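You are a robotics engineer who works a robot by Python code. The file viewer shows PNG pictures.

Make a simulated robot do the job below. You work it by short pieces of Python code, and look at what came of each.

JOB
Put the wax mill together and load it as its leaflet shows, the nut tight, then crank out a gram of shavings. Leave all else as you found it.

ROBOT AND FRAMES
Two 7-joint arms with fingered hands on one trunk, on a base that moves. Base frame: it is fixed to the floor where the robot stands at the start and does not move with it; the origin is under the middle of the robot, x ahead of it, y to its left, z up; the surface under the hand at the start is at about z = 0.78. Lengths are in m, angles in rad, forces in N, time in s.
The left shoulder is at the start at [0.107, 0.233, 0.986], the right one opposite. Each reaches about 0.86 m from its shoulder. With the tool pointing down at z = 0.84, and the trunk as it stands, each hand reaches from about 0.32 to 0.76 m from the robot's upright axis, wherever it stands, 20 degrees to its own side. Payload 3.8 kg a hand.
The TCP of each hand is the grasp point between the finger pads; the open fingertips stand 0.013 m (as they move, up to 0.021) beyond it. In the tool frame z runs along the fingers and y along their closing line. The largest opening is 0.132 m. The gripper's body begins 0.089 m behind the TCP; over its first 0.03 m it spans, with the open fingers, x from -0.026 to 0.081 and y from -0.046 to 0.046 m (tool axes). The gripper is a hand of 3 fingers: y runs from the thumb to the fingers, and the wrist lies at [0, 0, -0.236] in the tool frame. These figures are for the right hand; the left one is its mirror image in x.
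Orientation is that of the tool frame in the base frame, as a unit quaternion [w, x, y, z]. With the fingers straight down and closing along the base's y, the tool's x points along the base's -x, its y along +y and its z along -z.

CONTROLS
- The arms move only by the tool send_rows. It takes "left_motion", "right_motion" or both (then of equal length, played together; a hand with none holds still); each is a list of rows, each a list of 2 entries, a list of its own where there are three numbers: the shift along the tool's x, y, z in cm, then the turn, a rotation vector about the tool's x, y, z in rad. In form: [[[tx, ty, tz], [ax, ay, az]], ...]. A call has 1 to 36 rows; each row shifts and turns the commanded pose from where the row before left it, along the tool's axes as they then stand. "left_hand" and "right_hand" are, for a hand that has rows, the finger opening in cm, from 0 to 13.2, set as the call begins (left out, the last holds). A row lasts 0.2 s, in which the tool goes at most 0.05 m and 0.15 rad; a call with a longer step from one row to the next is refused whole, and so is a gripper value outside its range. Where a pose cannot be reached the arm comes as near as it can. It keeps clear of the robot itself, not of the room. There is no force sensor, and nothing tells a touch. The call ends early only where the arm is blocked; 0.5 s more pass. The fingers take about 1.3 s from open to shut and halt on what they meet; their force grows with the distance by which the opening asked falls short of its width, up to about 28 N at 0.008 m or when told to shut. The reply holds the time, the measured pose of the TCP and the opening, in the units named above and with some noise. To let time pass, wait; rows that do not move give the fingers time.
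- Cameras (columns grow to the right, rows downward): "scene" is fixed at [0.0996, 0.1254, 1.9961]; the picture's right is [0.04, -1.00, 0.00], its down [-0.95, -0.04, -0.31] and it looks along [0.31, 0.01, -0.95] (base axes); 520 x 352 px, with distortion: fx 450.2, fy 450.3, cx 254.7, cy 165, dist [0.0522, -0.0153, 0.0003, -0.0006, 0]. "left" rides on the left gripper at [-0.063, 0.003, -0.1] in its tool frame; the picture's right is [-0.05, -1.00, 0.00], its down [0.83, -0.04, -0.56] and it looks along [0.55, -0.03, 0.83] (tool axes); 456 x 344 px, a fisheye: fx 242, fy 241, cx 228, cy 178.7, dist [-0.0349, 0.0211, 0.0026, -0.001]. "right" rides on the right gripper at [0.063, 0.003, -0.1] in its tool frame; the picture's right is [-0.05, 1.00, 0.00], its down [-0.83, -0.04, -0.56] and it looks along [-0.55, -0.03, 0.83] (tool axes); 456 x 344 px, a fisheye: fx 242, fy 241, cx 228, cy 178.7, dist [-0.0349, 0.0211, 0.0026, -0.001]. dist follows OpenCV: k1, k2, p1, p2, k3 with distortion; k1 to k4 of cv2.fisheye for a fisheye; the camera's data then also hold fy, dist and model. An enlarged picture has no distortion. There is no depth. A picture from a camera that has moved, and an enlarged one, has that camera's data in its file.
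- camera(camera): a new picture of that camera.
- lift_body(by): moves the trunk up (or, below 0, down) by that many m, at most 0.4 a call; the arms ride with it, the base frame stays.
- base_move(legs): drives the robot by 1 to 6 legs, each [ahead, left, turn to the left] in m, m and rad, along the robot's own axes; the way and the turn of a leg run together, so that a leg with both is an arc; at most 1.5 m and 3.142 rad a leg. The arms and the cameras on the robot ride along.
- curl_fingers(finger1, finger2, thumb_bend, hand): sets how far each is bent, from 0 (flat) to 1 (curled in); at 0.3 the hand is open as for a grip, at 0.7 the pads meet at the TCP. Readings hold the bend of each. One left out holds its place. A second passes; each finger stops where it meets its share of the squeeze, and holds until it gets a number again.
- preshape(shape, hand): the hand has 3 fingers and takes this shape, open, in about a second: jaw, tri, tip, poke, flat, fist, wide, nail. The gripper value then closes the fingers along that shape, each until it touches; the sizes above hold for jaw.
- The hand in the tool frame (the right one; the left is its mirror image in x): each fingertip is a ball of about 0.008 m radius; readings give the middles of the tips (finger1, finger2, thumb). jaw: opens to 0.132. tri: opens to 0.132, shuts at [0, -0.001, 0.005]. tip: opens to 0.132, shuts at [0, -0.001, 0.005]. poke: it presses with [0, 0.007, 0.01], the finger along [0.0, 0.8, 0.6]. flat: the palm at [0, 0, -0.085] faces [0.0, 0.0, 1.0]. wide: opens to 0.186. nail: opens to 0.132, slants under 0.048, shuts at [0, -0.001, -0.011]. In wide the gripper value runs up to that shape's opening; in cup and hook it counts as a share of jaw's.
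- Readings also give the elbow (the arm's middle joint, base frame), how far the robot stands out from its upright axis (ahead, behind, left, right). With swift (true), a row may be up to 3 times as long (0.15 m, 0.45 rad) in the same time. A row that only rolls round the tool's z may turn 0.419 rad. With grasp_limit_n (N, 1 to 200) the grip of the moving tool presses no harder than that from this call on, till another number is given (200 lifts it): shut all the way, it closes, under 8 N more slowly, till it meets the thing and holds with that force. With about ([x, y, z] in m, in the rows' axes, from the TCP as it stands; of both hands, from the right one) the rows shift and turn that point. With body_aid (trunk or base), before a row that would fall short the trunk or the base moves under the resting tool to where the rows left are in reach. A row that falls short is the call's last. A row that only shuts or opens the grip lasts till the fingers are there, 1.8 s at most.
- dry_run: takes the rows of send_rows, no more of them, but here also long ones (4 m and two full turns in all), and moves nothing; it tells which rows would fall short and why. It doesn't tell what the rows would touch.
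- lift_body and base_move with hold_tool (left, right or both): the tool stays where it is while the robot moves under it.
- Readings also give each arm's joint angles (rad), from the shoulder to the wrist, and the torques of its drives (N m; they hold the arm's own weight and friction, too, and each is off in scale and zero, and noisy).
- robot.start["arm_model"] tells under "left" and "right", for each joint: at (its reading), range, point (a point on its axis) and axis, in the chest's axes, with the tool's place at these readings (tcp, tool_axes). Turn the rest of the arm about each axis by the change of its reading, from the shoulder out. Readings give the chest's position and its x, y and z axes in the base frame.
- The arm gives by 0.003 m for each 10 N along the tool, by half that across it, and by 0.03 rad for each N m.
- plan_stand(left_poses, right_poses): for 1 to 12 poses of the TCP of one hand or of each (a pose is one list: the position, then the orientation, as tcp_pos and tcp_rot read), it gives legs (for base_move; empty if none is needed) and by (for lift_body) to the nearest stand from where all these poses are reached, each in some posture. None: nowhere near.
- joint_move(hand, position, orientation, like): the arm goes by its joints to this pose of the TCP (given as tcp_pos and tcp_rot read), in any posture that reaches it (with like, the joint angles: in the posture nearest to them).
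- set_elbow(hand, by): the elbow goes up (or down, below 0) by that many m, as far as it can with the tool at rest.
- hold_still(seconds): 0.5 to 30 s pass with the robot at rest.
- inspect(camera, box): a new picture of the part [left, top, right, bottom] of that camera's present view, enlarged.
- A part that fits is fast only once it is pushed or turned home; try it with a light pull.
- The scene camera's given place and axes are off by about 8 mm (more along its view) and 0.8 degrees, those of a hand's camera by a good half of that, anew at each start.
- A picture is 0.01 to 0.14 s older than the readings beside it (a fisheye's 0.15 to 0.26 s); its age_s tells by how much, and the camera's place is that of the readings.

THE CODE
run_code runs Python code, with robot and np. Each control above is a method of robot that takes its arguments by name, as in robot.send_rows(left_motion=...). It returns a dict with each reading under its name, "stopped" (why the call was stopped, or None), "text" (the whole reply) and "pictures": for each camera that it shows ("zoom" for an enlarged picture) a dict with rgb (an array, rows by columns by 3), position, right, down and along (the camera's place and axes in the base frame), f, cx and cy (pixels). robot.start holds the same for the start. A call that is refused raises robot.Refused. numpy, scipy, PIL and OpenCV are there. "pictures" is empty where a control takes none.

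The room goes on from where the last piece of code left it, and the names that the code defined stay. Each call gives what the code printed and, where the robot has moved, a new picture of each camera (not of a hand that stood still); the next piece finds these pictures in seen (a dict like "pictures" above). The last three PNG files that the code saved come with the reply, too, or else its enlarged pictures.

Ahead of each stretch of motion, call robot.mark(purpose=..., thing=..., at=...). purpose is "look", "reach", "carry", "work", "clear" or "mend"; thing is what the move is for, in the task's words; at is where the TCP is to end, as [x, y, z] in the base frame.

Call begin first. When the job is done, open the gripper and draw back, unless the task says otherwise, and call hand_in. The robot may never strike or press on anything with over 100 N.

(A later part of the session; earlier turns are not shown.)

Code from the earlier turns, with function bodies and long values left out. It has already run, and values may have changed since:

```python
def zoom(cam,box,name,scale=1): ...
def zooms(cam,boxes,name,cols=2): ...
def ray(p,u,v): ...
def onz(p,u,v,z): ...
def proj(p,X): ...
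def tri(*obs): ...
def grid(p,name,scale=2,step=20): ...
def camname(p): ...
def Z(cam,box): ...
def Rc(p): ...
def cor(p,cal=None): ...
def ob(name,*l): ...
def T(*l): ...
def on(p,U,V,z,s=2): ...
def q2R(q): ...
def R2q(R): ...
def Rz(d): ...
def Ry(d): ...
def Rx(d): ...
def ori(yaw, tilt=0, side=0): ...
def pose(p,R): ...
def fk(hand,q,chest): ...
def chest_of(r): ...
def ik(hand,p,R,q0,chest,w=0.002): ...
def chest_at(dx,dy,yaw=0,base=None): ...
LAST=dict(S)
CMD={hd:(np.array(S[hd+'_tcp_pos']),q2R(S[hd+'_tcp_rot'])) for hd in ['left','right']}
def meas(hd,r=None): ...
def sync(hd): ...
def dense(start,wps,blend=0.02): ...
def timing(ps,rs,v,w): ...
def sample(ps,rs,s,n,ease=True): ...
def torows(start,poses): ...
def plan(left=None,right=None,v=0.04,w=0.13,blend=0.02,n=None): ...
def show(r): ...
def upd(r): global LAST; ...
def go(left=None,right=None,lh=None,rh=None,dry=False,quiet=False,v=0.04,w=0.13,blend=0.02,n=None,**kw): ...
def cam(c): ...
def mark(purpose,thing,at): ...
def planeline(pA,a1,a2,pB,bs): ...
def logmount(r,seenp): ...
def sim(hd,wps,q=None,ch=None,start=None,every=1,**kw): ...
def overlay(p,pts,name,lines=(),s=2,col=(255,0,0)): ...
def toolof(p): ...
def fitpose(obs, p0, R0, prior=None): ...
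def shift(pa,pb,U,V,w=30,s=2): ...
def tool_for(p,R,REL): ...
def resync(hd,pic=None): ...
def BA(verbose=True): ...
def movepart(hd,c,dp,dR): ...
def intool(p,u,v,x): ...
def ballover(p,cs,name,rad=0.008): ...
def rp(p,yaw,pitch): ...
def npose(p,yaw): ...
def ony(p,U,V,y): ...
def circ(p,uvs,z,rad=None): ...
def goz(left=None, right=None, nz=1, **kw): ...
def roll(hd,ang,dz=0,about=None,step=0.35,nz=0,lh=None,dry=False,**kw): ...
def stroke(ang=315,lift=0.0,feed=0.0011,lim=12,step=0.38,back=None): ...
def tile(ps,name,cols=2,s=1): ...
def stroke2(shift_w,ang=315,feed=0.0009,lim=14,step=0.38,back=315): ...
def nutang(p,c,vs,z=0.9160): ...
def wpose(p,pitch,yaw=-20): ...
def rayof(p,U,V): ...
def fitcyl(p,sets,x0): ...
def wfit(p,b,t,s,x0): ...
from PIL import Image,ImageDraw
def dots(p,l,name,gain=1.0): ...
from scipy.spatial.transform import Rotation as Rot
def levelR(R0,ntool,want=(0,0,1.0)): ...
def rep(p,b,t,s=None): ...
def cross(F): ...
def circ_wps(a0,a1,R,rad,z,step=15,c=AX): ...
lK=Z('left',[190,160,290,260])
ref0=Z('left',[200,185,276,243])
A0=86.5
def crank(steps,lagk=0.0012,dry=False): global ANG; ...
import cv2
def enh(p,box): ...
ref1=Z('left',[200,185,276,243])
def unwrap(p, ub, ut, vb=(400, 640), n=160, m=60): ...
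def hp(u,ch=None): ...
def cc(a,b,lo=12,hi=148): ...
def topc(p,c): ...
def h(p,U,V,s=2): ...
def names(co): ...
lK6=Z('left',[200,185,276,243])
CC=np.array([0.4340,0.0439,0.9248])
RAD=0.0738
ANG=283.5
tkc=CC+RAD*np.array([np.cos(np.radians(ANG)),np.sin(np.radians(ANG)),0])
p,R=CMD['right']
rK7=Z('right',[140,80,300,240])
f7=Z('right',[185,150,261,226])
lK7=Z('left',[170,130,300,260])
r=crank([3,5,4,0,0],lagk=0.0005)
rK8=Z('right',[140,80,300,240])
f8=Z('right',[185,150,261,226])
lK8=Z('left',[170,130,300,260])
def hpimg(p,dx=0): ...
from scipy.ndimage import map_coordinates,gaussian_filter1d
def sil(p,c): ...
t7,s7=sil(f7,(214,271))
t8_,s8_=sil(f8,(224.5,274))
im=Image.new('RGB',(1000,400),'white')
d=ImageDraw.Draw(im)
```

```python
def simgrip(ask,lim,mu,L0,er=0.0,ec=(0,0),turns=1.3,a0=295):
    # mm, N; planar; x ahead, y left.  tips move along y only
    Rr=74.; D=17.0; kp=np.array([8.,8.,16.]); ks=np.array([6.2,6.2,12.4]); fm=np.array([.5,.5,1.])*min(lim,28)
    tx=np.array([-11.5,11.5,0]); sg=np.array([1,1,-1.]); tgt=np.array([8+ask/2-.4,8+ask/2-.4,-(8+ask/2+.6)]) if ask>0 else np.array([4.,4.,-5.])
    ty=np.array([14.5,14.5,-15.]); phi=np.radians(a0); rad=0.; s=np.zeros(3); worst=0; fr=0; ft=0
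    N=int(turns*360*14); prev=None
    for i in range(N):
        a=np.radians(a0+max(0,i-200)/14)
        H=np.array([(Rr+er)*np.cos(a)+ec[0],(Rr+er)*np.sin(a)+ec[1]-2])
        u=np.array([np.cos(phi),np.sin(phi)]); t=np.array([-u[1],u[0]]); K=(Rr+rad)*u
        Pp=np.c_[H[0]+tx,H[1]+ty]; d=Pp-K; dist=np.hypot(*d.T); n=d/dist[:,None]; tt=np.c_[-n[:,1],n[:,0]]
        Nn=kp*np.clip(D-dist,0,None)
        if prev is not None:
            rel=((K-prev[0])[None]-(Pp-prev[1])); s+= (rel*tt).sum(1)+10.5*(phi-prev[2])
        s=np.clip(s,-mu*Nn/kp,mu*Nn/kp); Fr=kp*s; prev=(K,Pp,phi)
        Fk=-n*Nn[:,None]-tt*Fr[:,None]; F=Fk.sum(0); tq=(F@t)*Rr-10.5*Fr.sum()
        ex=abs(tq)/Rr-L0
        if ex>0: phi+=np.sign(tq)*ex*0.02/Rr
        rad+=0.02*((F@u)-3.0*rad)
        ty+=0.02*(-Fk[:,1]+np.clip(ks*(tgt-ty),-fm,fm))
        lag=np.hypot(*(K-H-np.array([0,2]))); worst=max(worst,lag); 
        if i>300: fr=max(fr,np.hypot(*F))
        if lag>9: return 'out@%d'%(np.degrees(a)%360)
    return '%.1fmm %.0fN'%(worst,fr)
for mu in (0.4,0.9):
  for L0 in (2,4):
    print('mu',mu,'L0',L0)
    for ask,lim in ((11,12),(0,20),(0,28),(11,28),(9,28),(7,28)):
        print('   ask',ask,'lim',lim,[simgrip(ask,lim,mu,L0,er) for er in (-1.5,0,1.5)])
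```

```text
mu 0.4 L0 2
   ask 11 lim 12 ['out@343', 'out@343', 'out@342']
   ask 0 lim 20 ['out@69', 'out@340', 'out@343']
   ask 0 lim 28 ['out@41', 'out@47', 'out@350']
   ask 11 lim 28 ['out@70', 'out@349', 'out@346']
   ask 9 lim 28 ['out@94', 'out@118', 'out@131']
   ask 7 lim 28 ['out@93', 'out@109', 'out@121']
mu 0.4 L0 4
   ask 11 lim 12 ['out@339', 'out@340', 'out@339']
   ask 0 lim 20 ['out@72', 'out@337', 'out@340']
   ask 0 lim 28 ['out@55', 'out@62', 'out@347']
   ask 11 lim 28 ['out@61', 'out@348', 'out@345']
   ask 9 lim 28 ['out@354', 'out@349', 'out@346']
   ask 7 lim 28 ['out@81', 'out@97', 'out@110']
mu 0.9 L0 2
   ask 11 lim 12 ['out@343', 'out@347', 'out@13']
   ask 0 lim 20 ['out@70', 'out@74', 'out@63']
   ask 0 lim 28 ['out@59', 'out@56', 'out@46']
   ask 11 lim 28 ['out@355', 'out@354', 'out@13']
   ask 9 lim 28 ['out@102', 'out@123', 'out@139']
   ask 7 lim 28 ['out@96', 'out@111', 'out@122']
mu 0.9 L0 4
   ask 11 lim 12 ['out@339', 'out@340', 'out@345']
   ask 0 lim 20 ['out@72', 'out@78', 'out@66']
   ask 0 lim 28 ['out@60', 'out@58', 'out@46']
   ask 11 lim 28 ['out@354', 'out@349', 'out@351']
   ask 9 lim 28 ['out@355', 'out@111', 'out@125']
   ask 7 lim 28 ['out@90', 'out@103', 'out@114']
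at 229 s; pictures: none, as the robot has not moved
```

```python
import itertools,time
def simgripV(cases,per=120,turns=1.1,a0=295):
    cs=np.array(cases,float); ask,lim,mu,L0,er=cs.T; M=len(cs)
    Rr=74.; D=17.0; kp=np.array([8.,8.,16.]); ks=np.array([6.2,6.2,12.4]); fm=np.array([.5,.5,1.])[None]*np.minimum(lim,28)[:,None]
    tx=np.array([-11.5,11.5,0]); tgt=np.where(ask[:,None]>0,np.c_[8+ask/2-.4,8+ask/2-.4,-(8+ask/2+.6)],np.array([4.,4.,-5.])[None])
    ty=np.tile([14.5,14.5,-15.],(M,1)); phi=np.full(M,np.radians(a0)); rad=np.zeros(M); s=np.zeros((M,3)); worst=np.zeros(M); fr=np.zeros(M); out=np.full(M,-1.)
    prev=None
    for i in range(int(turns*360*per)):
        a=np.radians(a0+max(0,i-300)/per)
        Hx=(Rr+er)*np.cos(a); Hy=(Rr+er)*np.sin(a)-2
        c,sn=np.cos(phi),np.sin(phi); Kx=(Rr+rad)*c; Ky=(Rr+rad)*sn
        dx=(Hx-Kx)[:,None]+tx; dy=(Hy-Ky)[:,None]+ty; dist=np.hypot(dx,dy); nx=dx/dist; ny=dy/dist
        Nn=kp*np.maximum(D-dist,0)
        if prev is not None: s+=(dx-prev[0])*ny-(dy-prev[1])*nx+10.5*(phi-prev[2])[:,None]
        m=mu[:,None]*Nn/kp; s=np.clip(s,-m,m); Fr=kp*s; prev=(dx,dy,phi.copy())
        Fx=-nx*Nn+ny*Fr; Fy=-ny*Nn-nx*Fr; fx=Fx.sum(1); fy=Fy.sum(1)
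        tq=(-fx*sn+fy*c)-10.5*Fr.sum(1)/Rr
        phi=phi+np.sign(tq)*np.maximum(np.abs(tq)-L0,0)*0.025/Rr
        rad=rad+0.02*(fx*c+fy*sn-3.0*rad)
        ty=ty+0.02*(-Fy+np.clip(ks*(tgt-ty),-fm,fm))
        if i%20==0 and i>400:
            lag=np.hypot(Kx-Hx,Ky-Hy-2); ok=out<0
            worst=np.where(ok,np.maximum(worst,lag),worst); fr=np.where(ok,np.maximum(fr,np.hypot(fx,fy)),fr)
            out=np.where(ok&(lag>9),np.degrees(a)%360,out)
    return ['out@%d'%o if o>=0 else '%.1fmm %.0fN'%(w,f) for o,w,f in zip(out,worst,fr)]
grips=((11,12),(0,20),(0,28),(12,28),(11,28),(10,28),(9,28),(7,28))
cases=[(a,l,mu,L0,er) for mu in (0.4,0.9) for L0 in (1.5,3) for a,l in grips for er in (-1.5,0,1.5)]
t0=time.time(); o=simgripV(cases); print(time.time()-t0)
for k in range(0,len(cases),3): print(cases[k][:4],o[k:k+3])
```

```text
11.823691606521606
(11, 12, 0.4, 1.5) ['out@113', '1.3mm 3N', '1.4mm 5N']
(0, 20, 0.4, 1.5) ['out@344', 'out@342', 'out@340']
(0, 28, 0.4, 1.5) ['out@358', 'out@359', 'out@40']
(12, 28, 0.4, 1.5) ['out@92', '0.7mm 3N', '1.1mm 5N']
(11, 28, 0.4, 1.5) ['1.3mm 6N', '0.9mm 3N', '1.0mm 5N']
(10, 28, 0.4, 1.5) ['1.5mm 6N', '1.2mm 4N', '1.3mm 5N']
(9, 28, 0.4, 1.5) ['1.8mm 6N', '1.5mm 4N', '1.6mm 6N']
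(7, 28, 0.4, 1.5) ['3.5mm 9N', '3.2mm 6N', '3.2mm 7N']
(11, 12, 0.4, 3) ['out@84', 'out@128', '5.6mm 6N']
(0, 20, 0.4, 3) ['out@352', 'out@358', 'out@351']
(0, 28, 0.4, 3) ['out@2', 'out@7', 'out@345']
(12, 28, 0.4, 3) ['out@78', 'out@111', '7.5mm 13N']
(11, 28, 0.4, 3) ['out@93', '1.3mm 5N', '3.0mm 6N']
(10, 28, 0.4, 3) ['1.8mm 7N', '1.5mm 5N', '1.6mm 6N']
(9, 28, 0.4, 3) ['2.1mm 8N', '1.8mm 6N', '1.9mm 7N']
(7, 28, 0.4, 3) ['out@121', '3.6mm 8N', '6.7mm 8N']
(11, 12, 0.9, 1.5) ['out@108', '1.8mm 5N', '2.6mm 6N']
(0, 20, 0.9, 1.5) ['out@65', 'out@61', 'out@52']
(0, 28, 0.9, 1.5) ['out@55', 'out@51', 'out@41']
(12, 28, 0.9, 1.5) ['out@93', '0.8mm 3N', '1.1mm 5N']
(11, 28, 0.9, 1.5) ['out@127', '1.2mm 5N', '1.2mm 6N']
(10, 28, 0.9, 1.5) ['1.9mm 9N', '1.7mm 6N', '1.6mm 7N']
(9, 28, 0.9, 1.5) ['2.7mm 11N', '2.4mm 7N', '2.3mm 8N']
(7, 28, 0.9, 1.5) ['out@122', '7.5mm 14N', '3.8mm 11N']
(11, 12, 0.9, 3) ['out@98', 'out@129', 'out@149']
(0, 20, 0.9, 3) ['out@65', 'out@64', 'out@52']
(0, 28, 0.9, 3) ['out@55', 'out@51', 'out@41']
(12, 28, 0.9, 3) ['out@356', 'out@125', '6.4mm 13N']
(11, 28, 0.9, 3) ['out@101', '6.6mm 15N', '4.0mm 7N']
(10, 28, 0.9, 3) ['out@120', '1.9mm 7N', '1.8mm 8N']
(9, 28, 0.9, 3) ['out@123', '2.7mm 9N', '2.5mm 9N']
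(7, 28, 0.9, 3) ['out@110', 'out@128', 'out@141']
at 229 s; pictures: none, as the robot has not moved
```

```python
r=robot.send_rows(right_motion=[[[0,0,0],[0,0,0]]],right_hand=1.0,grasp_limit_n=200); upd(r); print(LAST['right_fingertips'],LAST['right_grip_width'])
RAD=0.0740
mark('work','crank',(CC+RAD*np.array([-0.34,0.94,0])).tolist())
r=crank([3,7]+[10.5]*15+[5,2,0,0],lagk=0.0012)
print(LAST['right_joint torques'],LAST['right_grip_width'])
rK9=Z('right',[140,80,300,240]); grid(rK9,'z1.png')
lK9=Z('left',[170,130,300,260]); grid(lK9,'z2.png')
```

```text
[[0.0125, 0.0135, 0.0047], [-0.0127, 0.0151, 0.0063], [-0.0001, -0.0151, 0.0042]] 0.0114
left pos [0.3946 0.2509 0.9332] err mm [-0.4  0.9 -1.8] rot err deg [-0.1   0.06 -0.2 ] grip 0.0458 q [ 1.54  1.72 -1.    1.92 -0.83  1.24  0.42] elb [0.15 0.53 1.13]
right pos [0.4076 0.1146 0.9231] err mm [-1.1  1.2 -1.7] rot err deg [ 0.21 -0.14  0.15] grip 0.0109 q [ 2.18  0.41 -1.26  1.66  1.42 -1.65  0.13] elb [ 0.35 -0.18  1.13]
t 233.9 stopped None
angle 470.0 turns 1.0652777777777778 [[0.0111, 0.011, 0.004], [-0.0125, 0.0178, 0.0069], [-0.0001, -0.0134, 0.0042]]
[13.08, 4.19, 5.88, -1.3, 0.06, -0.58, -0.04] 0.0109
at 234 s; pictures: scene, right, z1.png, z2.png
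```

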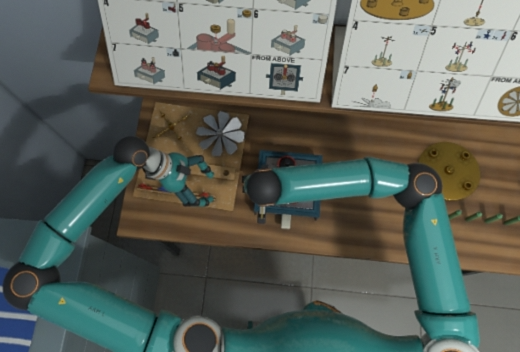

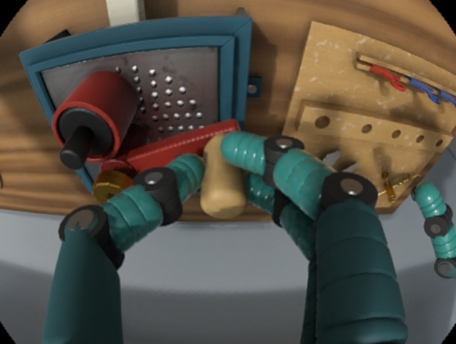

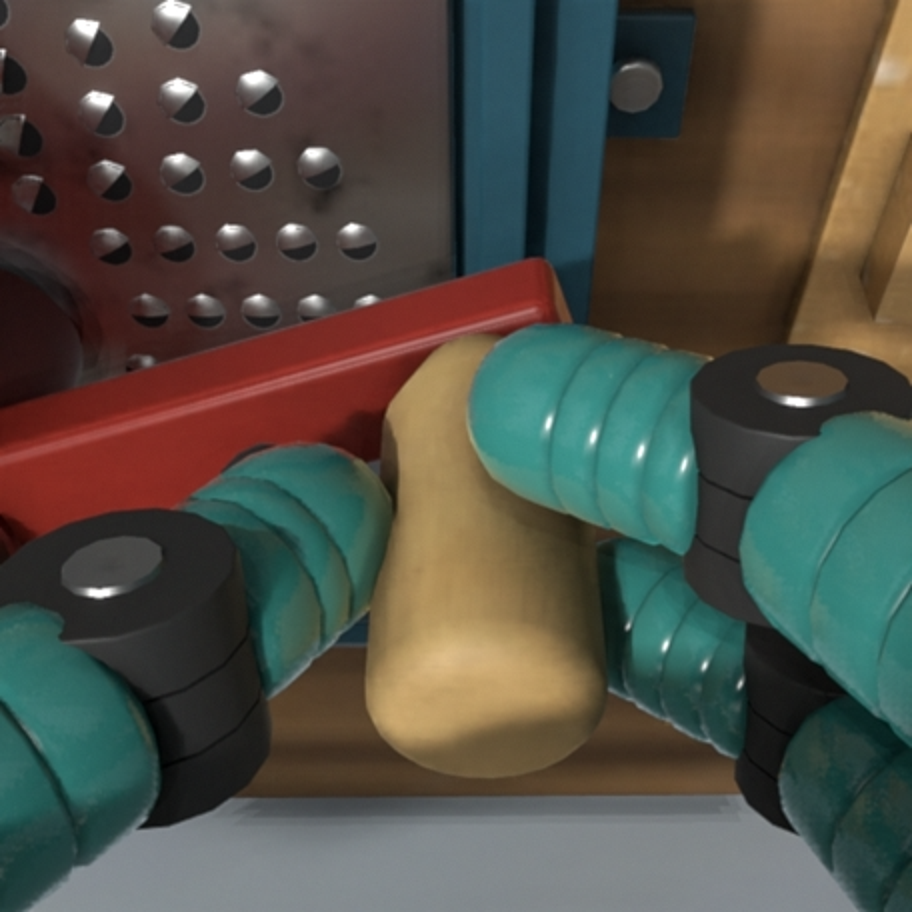

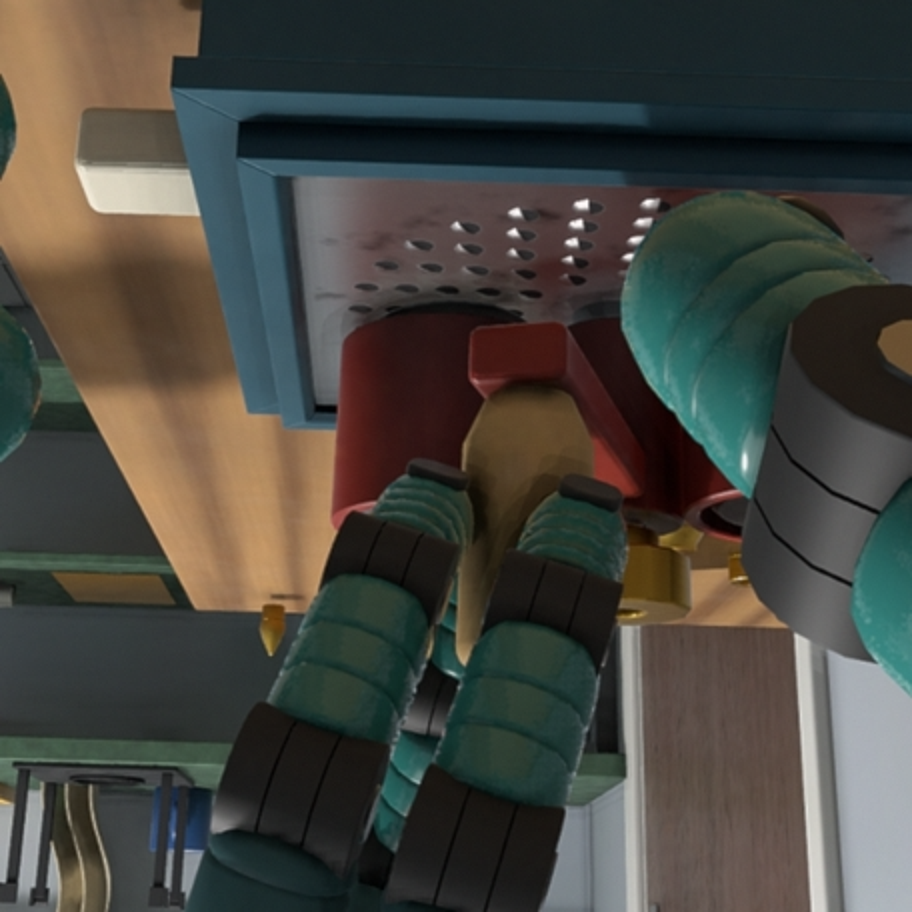

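```python
RX,RY=0.0739,0.0751
def crank(steps,lagk=0.0012,dry=False):
    global ANG
    p,R=CMD['right']; rows=[]; a=ANG
    for i,s in enumerate(steps):
        a+=s
        sm=0 if i==len(steps)-1 else (abs(s)+abs(steps[i+1]))/2
        e=lagk*(sm/15.0)**2
        q=CC+np.array([(RX+e)*np.cos(np.radians(a)),(RY+e)*np.sin(np.radians(a)),0])
        rows.append([(100*(R.T@(q-p))).tolist(),[0,0,0]]); p=q
    r=robot.send_rows(right_motion=rows); upd(r)
    if r['stopped'] is None: CMD['right']=(p,R); ANG=a
    show(r); print('angle',ANG,'turns',round((ANG-A0)/360,2), LAST['right_fingertips'],LAST['right_grip_width'],LAST['right_joint torques'])
    return r
mark('work','crank',(CC+np.array([0.003,RY,0])).tolist())
r=crank([3,7]+[10.7]*30+[5,2,0,0][:4])
rKa=Z('right',[140,80,300,240]); grid(rKa,'z1.png')
ref2=Z('left',[200,185,276,243]); grid(ref2,'z2.png')
```

```text
left pos [0.3947 0.2507 0.9332] err mm [-0.3  0.7 -1.8] rot err deg [-0.1   0.06 -0.2 ] grip 0.0458 q [ 1.54  1.72 -1.01  1.92 -0.83  1.24  0.41] elb [0.15 0.54 1.14]
right pos [0.4357 0.1191 0.9221] err mm [-0.9  0.1 -2.7] rot err deg [ 0.1  -0.14  0.13] grip 0.0114 q [ 2.15  0.39 -1.25  1.54  1.38 -1.64  0.03] elb [ 0.35 -0.18  1.13]
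t 241.5 stopped None
angle 808.0000000000013 turns 2.0 [[0.0111, 0.011, 0.004], [-0.012, 0.0159, 0.006], [-0.0003, -0.0153, 0.0051]] 0.0114 [14.24, 3.95, 6.75, -0.87, -0.12, -0.02, -0.02]
at 242 s; pictures: scene, right, z1.png, z2.png
```

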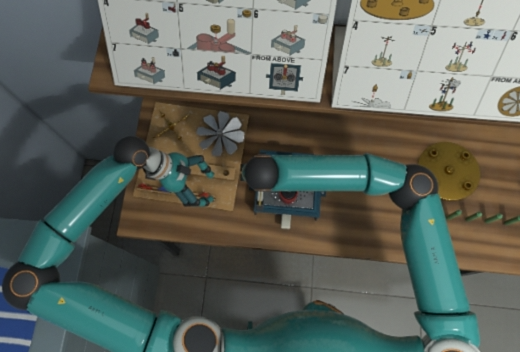

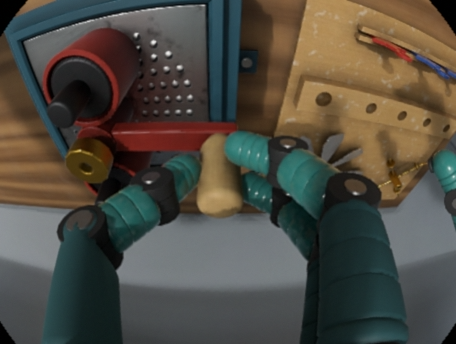

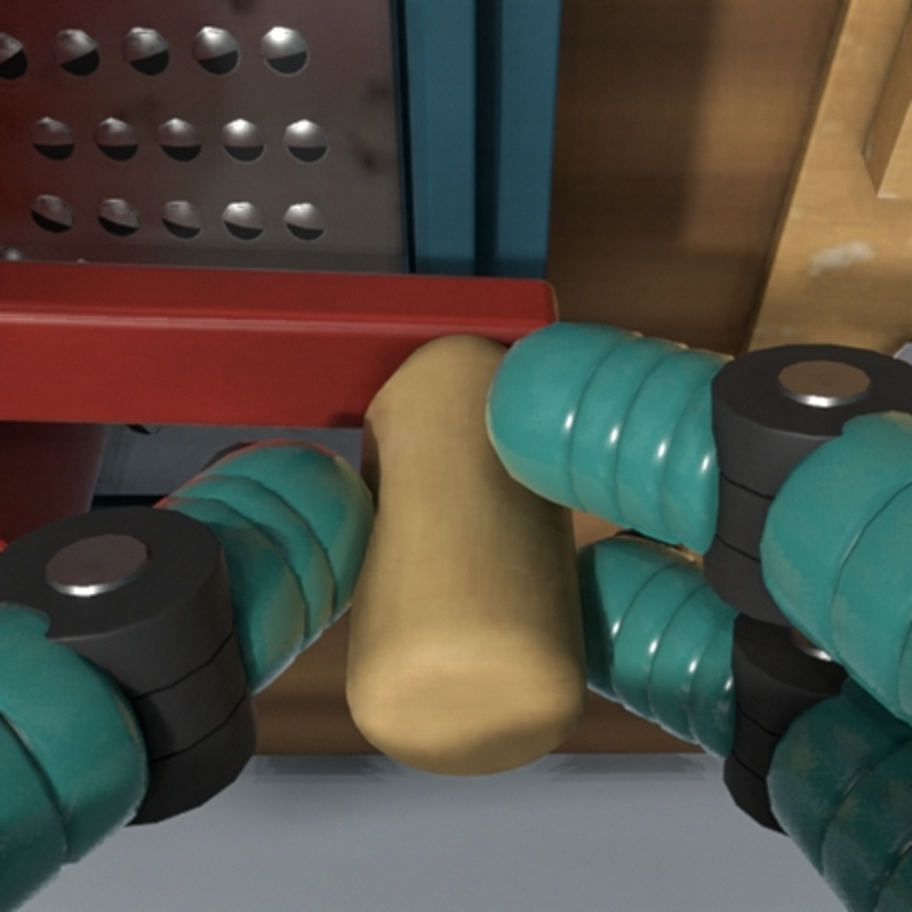

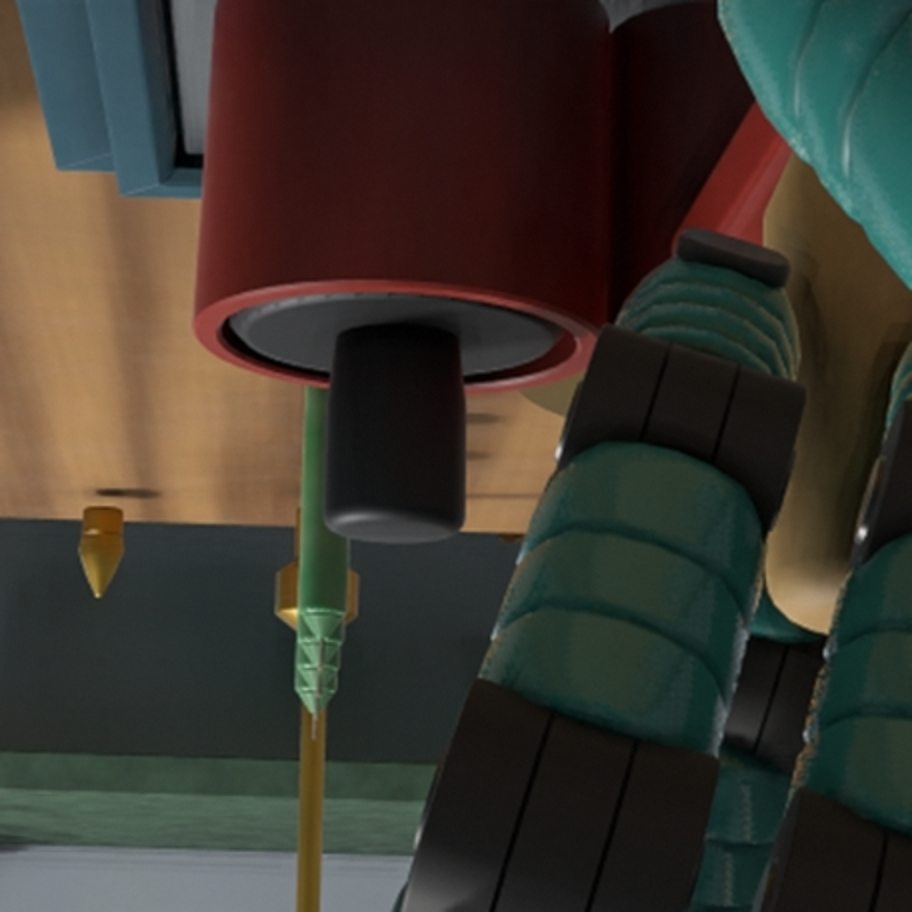

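```python
def knob_in():
    q=Z('right',[185,150,261,226]); a=np.asarray(q['rgb']).astype(float)[230:300,170:270].mean((0,1)); return a[0]>140 and a[0]>1.35*a[2] and a[1]>115, a.round()
print(knob_in())
REFS={0:ref0,2:ref2}
TURN=[3,7]+[(360-17)/31]*31+[5,2,0]
for k in range(3):
    r=crank(TURN)
    ok,a=knob_in(); n=int(round((ANG-A0)/360)); REFS[n]=Z('left',[200,185,276,243]); print(n,ok,a)
    if not ok or r['stopped']: break
rKb=Z('right',[140,80,300,240]); grid(rKb,'z1.png'); grid(REFS[n],'z2.png')
```

```text
(np.True_, array([181., 152., 102.]))
left pos [0.3947 0.2507 0.9335] err mm [-0.3  0.7 -1.5] rot err deg [-0.1   0.01 -0.36] grip 0.0458 q [ 1.54  1.72 -1.01  1.92 -0.83  1.24  0.42] elb [0.15 0.54 1.14]
right pos [0.4358 0.1197 0.9231] err mm [-0.8  0.7 -1.7] rot err deg [ 0.1  -0.14  0.13] grip 0.0108 q [ 2.15  0.39 -1.24  1.54  1.39 -1.65  0.03] elb [ 0.35 -0.18  1.13]
t 249.2 stopped None
angle 1168.0000000000016 turns 3.0 [[0.0123, 0.0118, 0.0044], [-0.012, 0.0159, 0.006], [-0.0005, -0.0157, 0.0058]] 0.0108 [14.39, 3.56, 7.13, -1.08, -0.19, 0.03, -0.05]
3 True [172. 143.  96.]
left pos [0.3947 0.2507 0.9332] err mm [-0.3  0.7 -1.8] rot err deg [-0.1   0.06 -0.2 ] grip 0.0458 q [ 1.54  1.72 -1.01  1.92 -0.83  1.24  0.41] elb [0.15 0.53 1.14]
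right pos [0.4353 0.1197 0.9227] err mm [-1.3  0.7 -2.1] rot err deg [ 0.1  -0.14  0.13] grip 0.0096 q [ 2.12  0.38 -1.21  1.54  1.35 -1.68  0.02] elb [ 0.35 -0.18  1.12]
t 256.8 stopped None
angle 1527.9999999999998 turns 4.0 [[0.0114, 0.0131, 0.006], [-0.0122, 0.0129, 0.0055], [0.0, -0.0137, 0.0033]] 0.0096 [14.49, 3.2, 6.63, -0.86, -0.1, -0.21, -0.08]
4 False [75. 58. 39.]
at 257 s; pictures: scene, z1.png, z2.png
```

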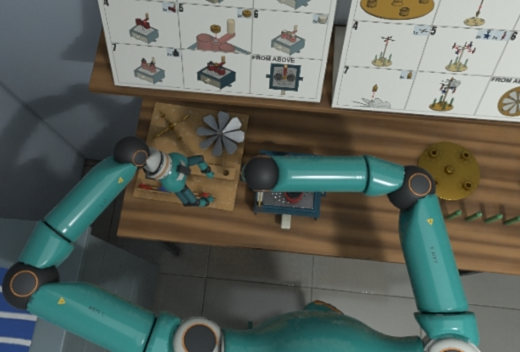

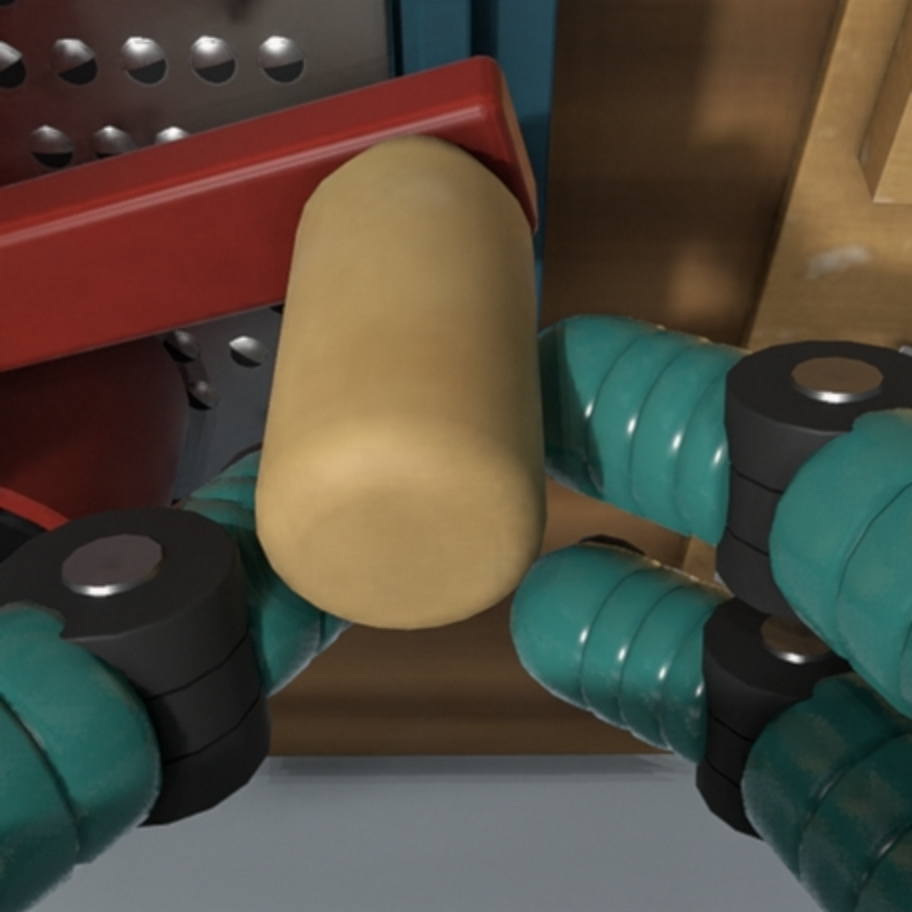

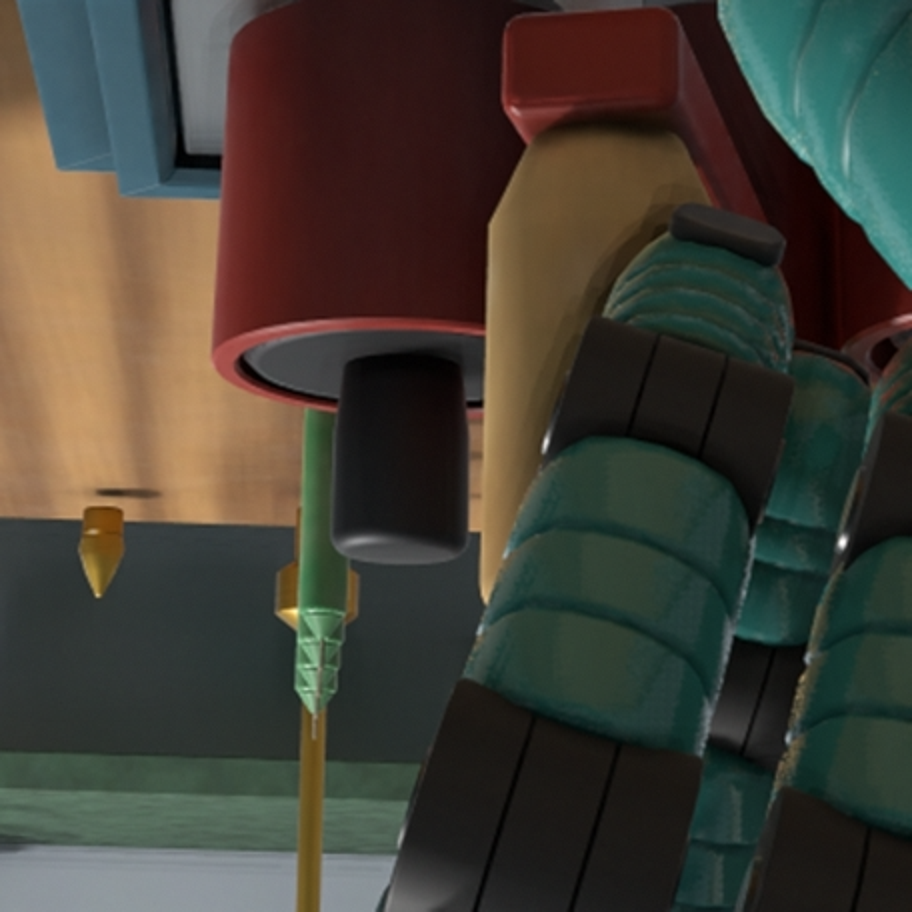

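```python
def subedge(v,sign):
    d=sign*gaussian_filter1d(v.astype(float),1.0,order=1); i=int(np.argmax(d)); lo=max(i-3,0); w=np.clip(d[lo:i+4]-0.3*d[i],0,None); return (np.arange(lo,lo+len(w))*w).sum()/w.sum()
def stemmeas(p,u0=198,v0=271):
    a=np.asarray(p['rgb']).astype(float); g=a.mean(2); rr=a[...,0]
    R_=subedge(rr[v0-40:v0-22,u0+22:u0+48].mean(0),1)+u0+22
    L_=subedge(a[v0-40:v0-22,u0-42:u0-26,1].mean(0),-1)+u0-42
    uc=int(round((L_+R_)/2))
    top=subedge(g[v0-6:v0+9,uc-8:uc+9].mean(1),-1)+v0-6
    bg=subedge(rr[252:268,10:40].mean(1),-1)+252
    X=ony(p,2*uc,2*top,0.0455)
    return round(L_,2),round(R_,2),round(R_-L_,2),'top',round(top,2),'bg',round(bg,2)
for k in (0,2,3): print(k,stemmeas(REFS[k]))
print('A',stemmeas(lK6,198,281),stemmeas(ref1,198,283)); print(4,stemmeas(REFS[4],200,281))
ims=[np.asarray(REFS[k]['rgb'])[130:290,85:310] for k in (0,2,3)]
Image.fromarray(cv2.resize(np.clip(np.vstack(ims).astype(float)*1.8,0,255).astype(np.uint8),None,fx=2.5,fy=2.5,interpolation=cv2.INTER_CUBIC)).save('z1.png')
sK3=Z('scene',[243,140,338,225]); grid(sK3,'z2.png')
```

```text
0 (np.float64(162.91), np.float64(231.74), np.float64(68.83), 'top', np.float64(272.0), 'bg', np.float64(258.98))
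2 (np.float64(162.74), np.float64(232.16), np.float64(69.43), 'top', np.float64(271.1), 'bg', np.float64(259.03))
3 (np.float64(160.4), np.float64(230.76), np.float64(70.36), 'top', np.float64(268.44), 'bg', np.float64(258.3))
A (np.float64(165.09), np.float64(231.26), np.float64(66.16), 'top', np.float64(281.69), 'bg', np.float64(258.92)) (np.float64(165.21), np.float64(231.55), np.float64(66.34), 'top', np.float64(284.01), 'bg', np.float64(259.11))
4 (np.float64(167.18), np.float64(233.72), np.float64(66.55), 'top', np.float64(281.77), 'bg', np.float64(258.99))
at 257 s; pictures: z1.png, z2.png
```

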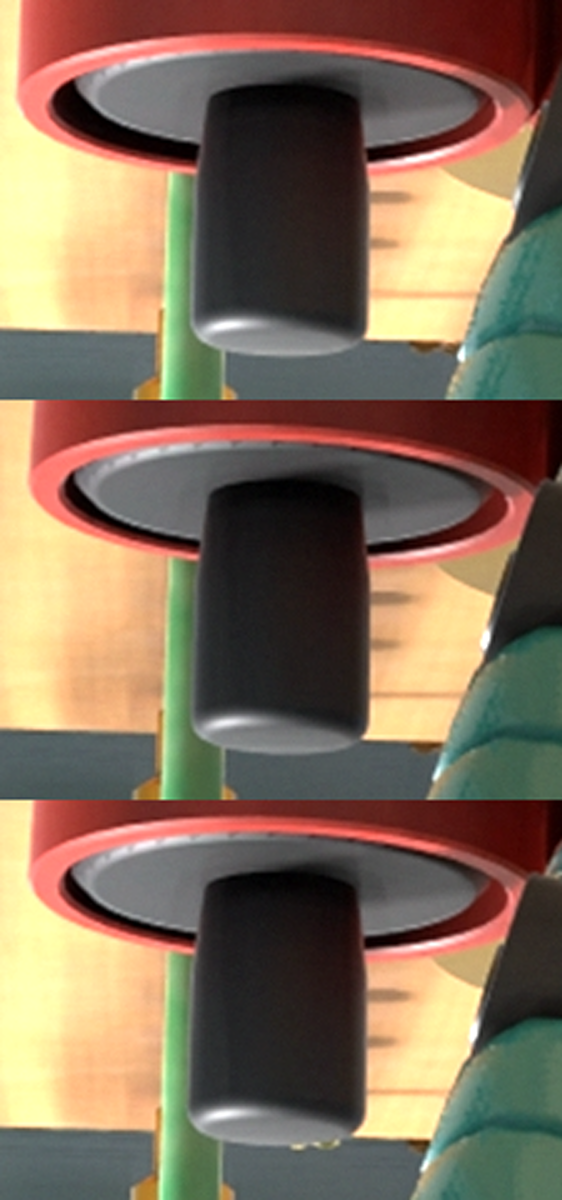

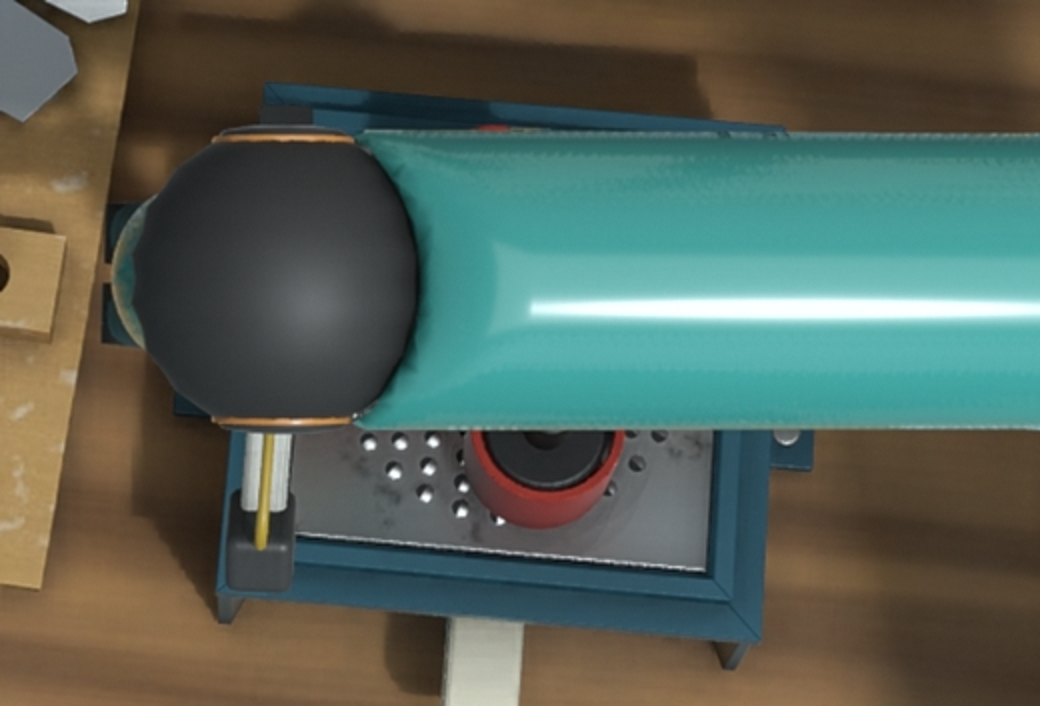

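```python
a=Z('scene',[178,45,258,100]); grid(a,'z1.png')
b=Z('scene',[250,45,330,105]); grid(b,'z2.png')
c=Z('scene',[95,0,345,110]); grid(c,'z3.png')
```

```text
at 257 s; pictures: z1.png, z2.png, z3.png
```

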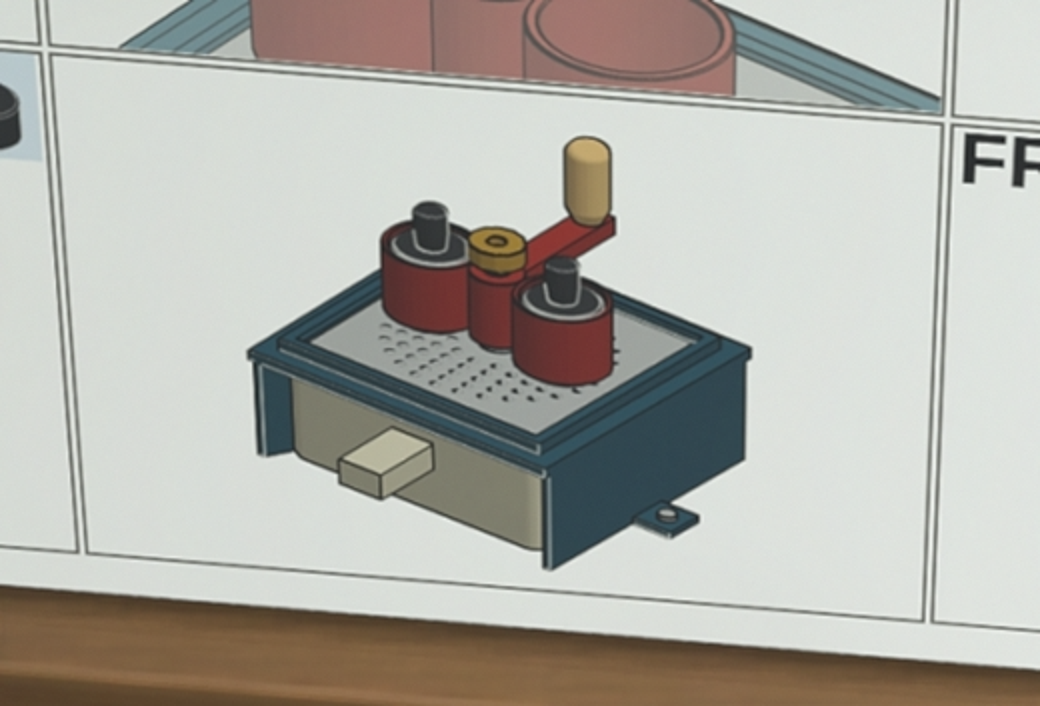

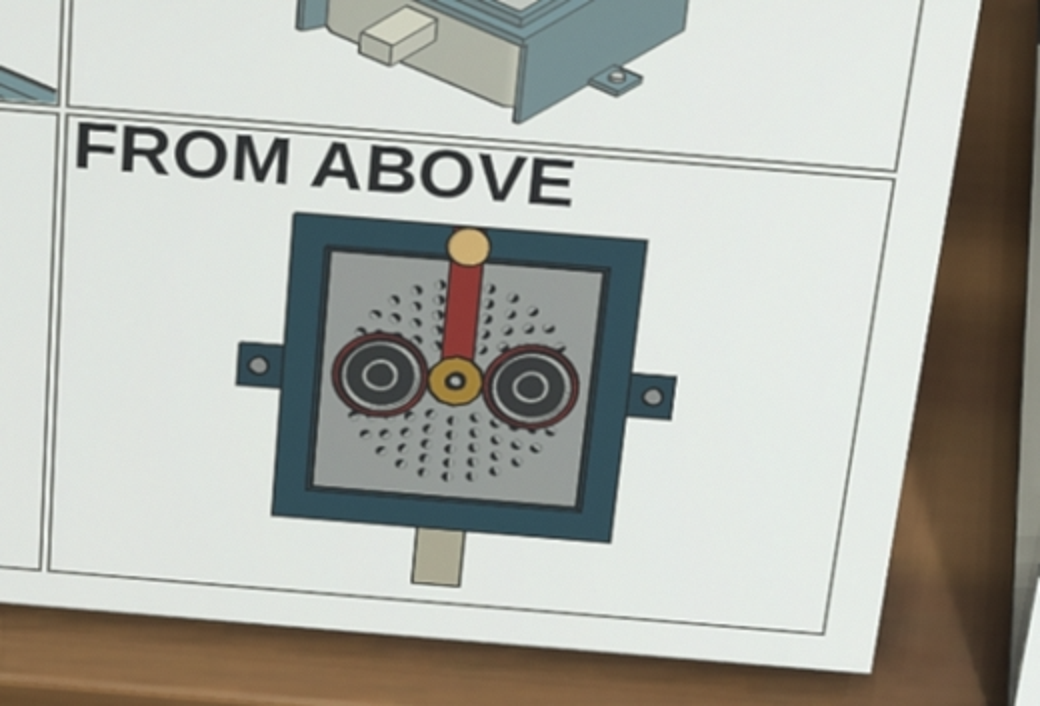

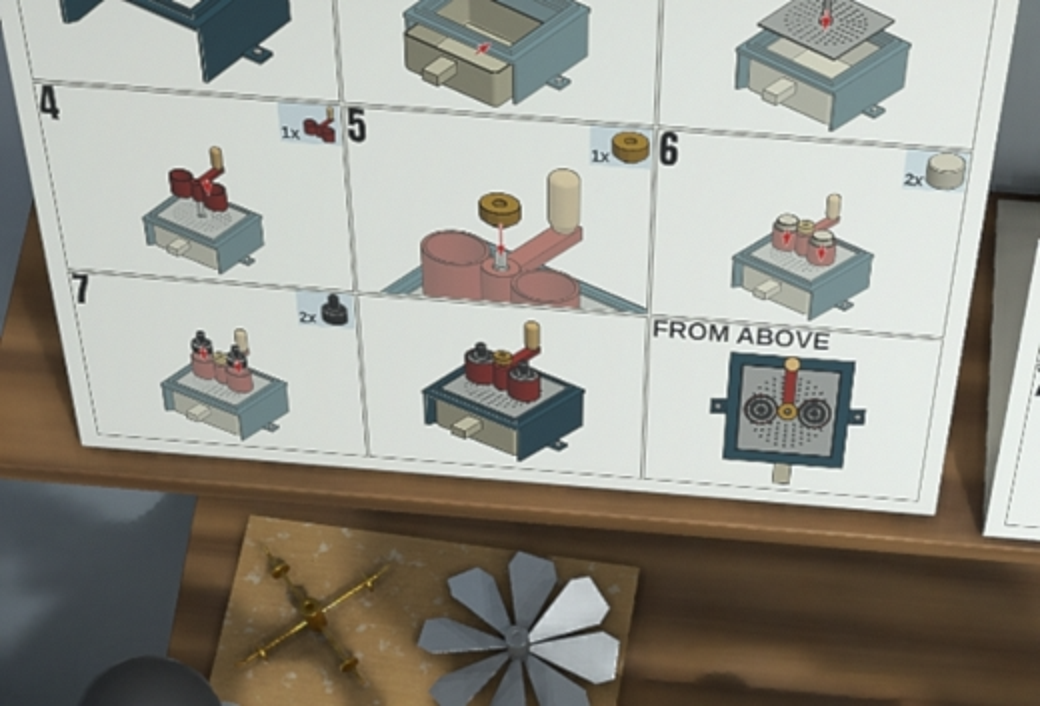

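```python
print(np.round(lK['position'],3), LAST['left_fingertips'], LAST['stands out'])
print(robot.start['right_grip_width'], robot.start['right_fingertips'])
Image.fromarray(np.asarray(robot.start['pictures']['right']['rgb'])).resize((912,688),Image.LANCZOS).save('z1.png')
kk=circ(rKb,[(257,505),(275,570),(330,615),(402,630),(475,613),(530,570),(546,510)],0.936); print(kk); 
print(np.degrees(np.arctan2(kk[0][1]-0.0445,kk[0][0]-0.433)))
RP=ori(85,0); TH=np.array([0,-0.075,0.004]); AXP=np.array([0.4340,0.0452]); PR=0.079
def ppose(a,z=0.924,rad=None):
    rad=rad or PR
    q=np.array([AXP[0]+rad*np.cos(np.radians(a)),AXP[1]+rad*np.sin(np.radians(a)),z]); return (q-RP@TH,RP)
p,R=CMD['right']
a0=85
wps=[(p+np.array([0.004,0,0.04]),R),(ppose(a0,0.962)[0],RP)]
sim('right',wps+[ppose(a0)]+[ppose(a) for a in range(a0+30,a0+361,30)],every=2)
go(right=wps+[ppose(a0)]+[ppose(a) for a in range(a0+30,a0+361,30)],dry=True)
```

```text
[0.4   0.359 0.98 ] [[-0.0124, 0.031, 0.0049], [0.012, 0.031, 0.0046], [0.0, -0.0322, 0.0042]] [0.519, 0.28, 0.607, 0.304]
0.1319 [[0.0122, 0.0735, 0.0049], [-0.0115, 0.074, 0.0046], [0.0, -0.0753, 0.0031]]
(array([0.4202, 0.117 , 0.0107]), np.float64(0.00043))
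100.01119537848231
   [0.439 0.119 0.944] 0.0 [ 2.15  0.38 -1.19  1.51  1.38 -1.7  -0.  ] elb [ 0.35 -0.18  1.13] wr [0.37 0.12 1.17] shelf 0.139
   [0.43  0.121 0.965] 0.0 [ 2.17  0.4  -1.15  1.51  1.44 -1.72 -0.22] elb [ 0.35 -0.18  1.14] wr [0.37 0.11 1.19] shelf 0.139
   [0.417 0.123 0.965] 0.0 [ 2.17  0.4  -1.13  1.52  1.49 -1.71 -0.46] elb [ 0.35 -0.18  1.14] wr [0.37 0.11 1.2 ] shelf 0.14
   [0.405 0.124 0.965] 0.0 [ 2.16  0.4  -1.12  1.51  1.53 -1.72 -0.7 ] elb [ 0.35 -0.18  1.14] wr [0.37 0.11 1.2 ] shelf 0.14
   [0.393 0.126 0.966] 0.0 [ 2.16  0.38 -1.1   1.5   1.58 -1.74 -0.94] elb [ 0.35 -0.18  1.13] wr [0.37 0.11 1.2 ] shelf 0.14
   [0.38  0.128 0.966] 0.0 [ 2.16  0.36 -1.09  1.48  1.62 -1.76 -1.18] elb [ 0.35 -0.17  1.13] wr [0.37 0.12 1.2 ] shelf 0.141
   [0.368 0.13  0.964] 0.0 [ 2.16  0.33 -1.09  1.45  1.65 -1.8  -1.42] elb [ 0.35 -0.16  1.13] wr [0.37 0.13 1.2 ] shelf 0.143
   [0.32  0.117 0.928] 0.0 [ 2.09  0.36 -1.11  1.68  1.64 -1.76 -1.27] elb [ 0.35 -0.17  1.11] wr [0.32 0.12 1.16] shelf 0.189
   [0.283 0.053 0.928] 0.0 [ 2.03  0.51 -1.07  1.99  1.7  -1.77 -1.12] elb [ 0.36 -0.23  1.1 ] wr [0.28 0.05 1.16] shelf 0.222
   [ 0.318 -0.013  0.928] 0.0 [ 1.95  0.72 -1.03  2.07  1.71 -1.79 -1.27] elb [ 0.35 -0.3   1.1 ] wr [ 0.32 -0.01  1.16] shelf 0.183
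   [ 0.392 -0.017  0.928] 0.0 [ 1.94  0.74 -1.05  1.83  1.65 -1.8  -1.52] elb [ 0.35 -0.31  1.1 ] wr [ 0.39 -0.02  1.16] shelf 0.109
   [0.435 0.043 0.928] 0.0 [ 2.02  0.54 -1.1   1.51  1.59 -1.78 -1.65] elb [ 0.36 -0.24  1.1 ] wr [0.44 0.04 1.16] shelf 0.069
   [0.406 0.112 0.928] 0.0 [ 2.08  0.36 -1.11  1.4   1.58 -1.77 -1.56] elb [ 0.35 -0.18  1.11] wr [0.41 0.11 1.16] shelf 0.102
   [0.366 0.13  0.928] 0.0 [ 2.09  0.32 -1.11  1.48  1.6  -1.77 -1.44] elb [ 0.35 -0.16  1.11] wr [0.37 0.13 1.16] shelf 0.143
27 rows every row is in reach
right fingertips at the last pose, as now bent (base frame): [[0.35, 0.12, 0.92], [0.353, 0.144, 0.921], [0.379, 0.13, 0.922]]
at 257 s; pictures: scene, z1.png
```

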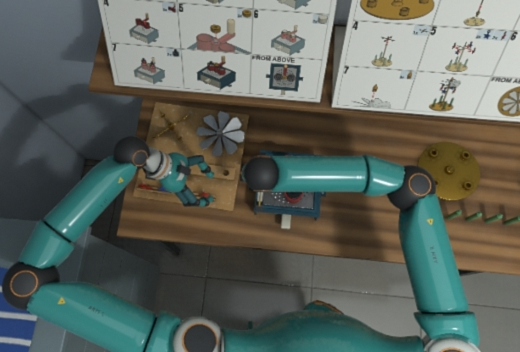

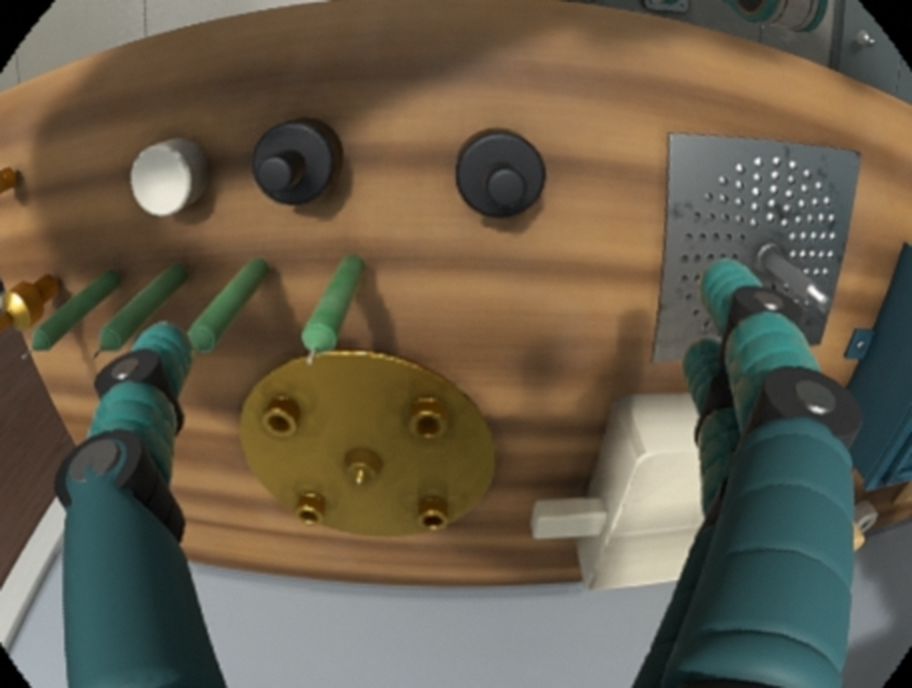

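```python
RP=Rot.from_rotvec([0,np.radians(-2),0]).as_matrix()@ori(85,0); print('z axis',RP[:,2])
TH=np.array([0,-0.069,0.006])
a0=82
p,R=CMD['right']
mark('mend','crank knob',ppose(a0)[0].tolist())
r=go(right=[(p+np.array([0.004,0,0.012]),R)],quiet=True)
p,R=CMD['right']
wps=[(p+np.array([0.0,0,0.03]),R),(ppose(a0,0.958)[0],RP)]
r=goz(right=wps,rh=12.0,nz=2,w=0.14)
print(LAST['right_fingertips'])
rP1=Z('right',[20,100,180,260]); grid(rP1,'z1.png')
lP1=Z('left',[170,150,320,300]); grid(lP1,'z2.png')
sP1=Z('scene',[243,140,338,225]); grid(sP1,'z3.png')
```

```text
z axis [ 0.0349  0.     -0.9994]
left pos [0.3946 0.2507 0.9332] err mm [-0.4  0.7 -1.8] rot err deg [-0.1   0.01 -0.36] grip 0.0458 q [ 1.54  1.72 -1.01  1.92 -0.83  1.24  0.41] elb [0.14 0.53 1.14]
right pos [0.3744 0.1291 0.9587] err mm [-1.7 -0.3 -2.9] rot err deg [ 0.38 -0.45  0.06] grip 0.1191 q [ 2.18  0.34 -1.12  1.46  1.64 -1.77 -1.45] elb [ 0.35 -0.16  1.13]
t 260.5 stopped None
[[0.0116, 0.0676, 0.0052], [-0.0124, 0.0674, 0.005], [-0.0006, -0.0688, 0.004]]
at 261 s; pictures: scene, right, z1.png, z2.png, z3.png
```

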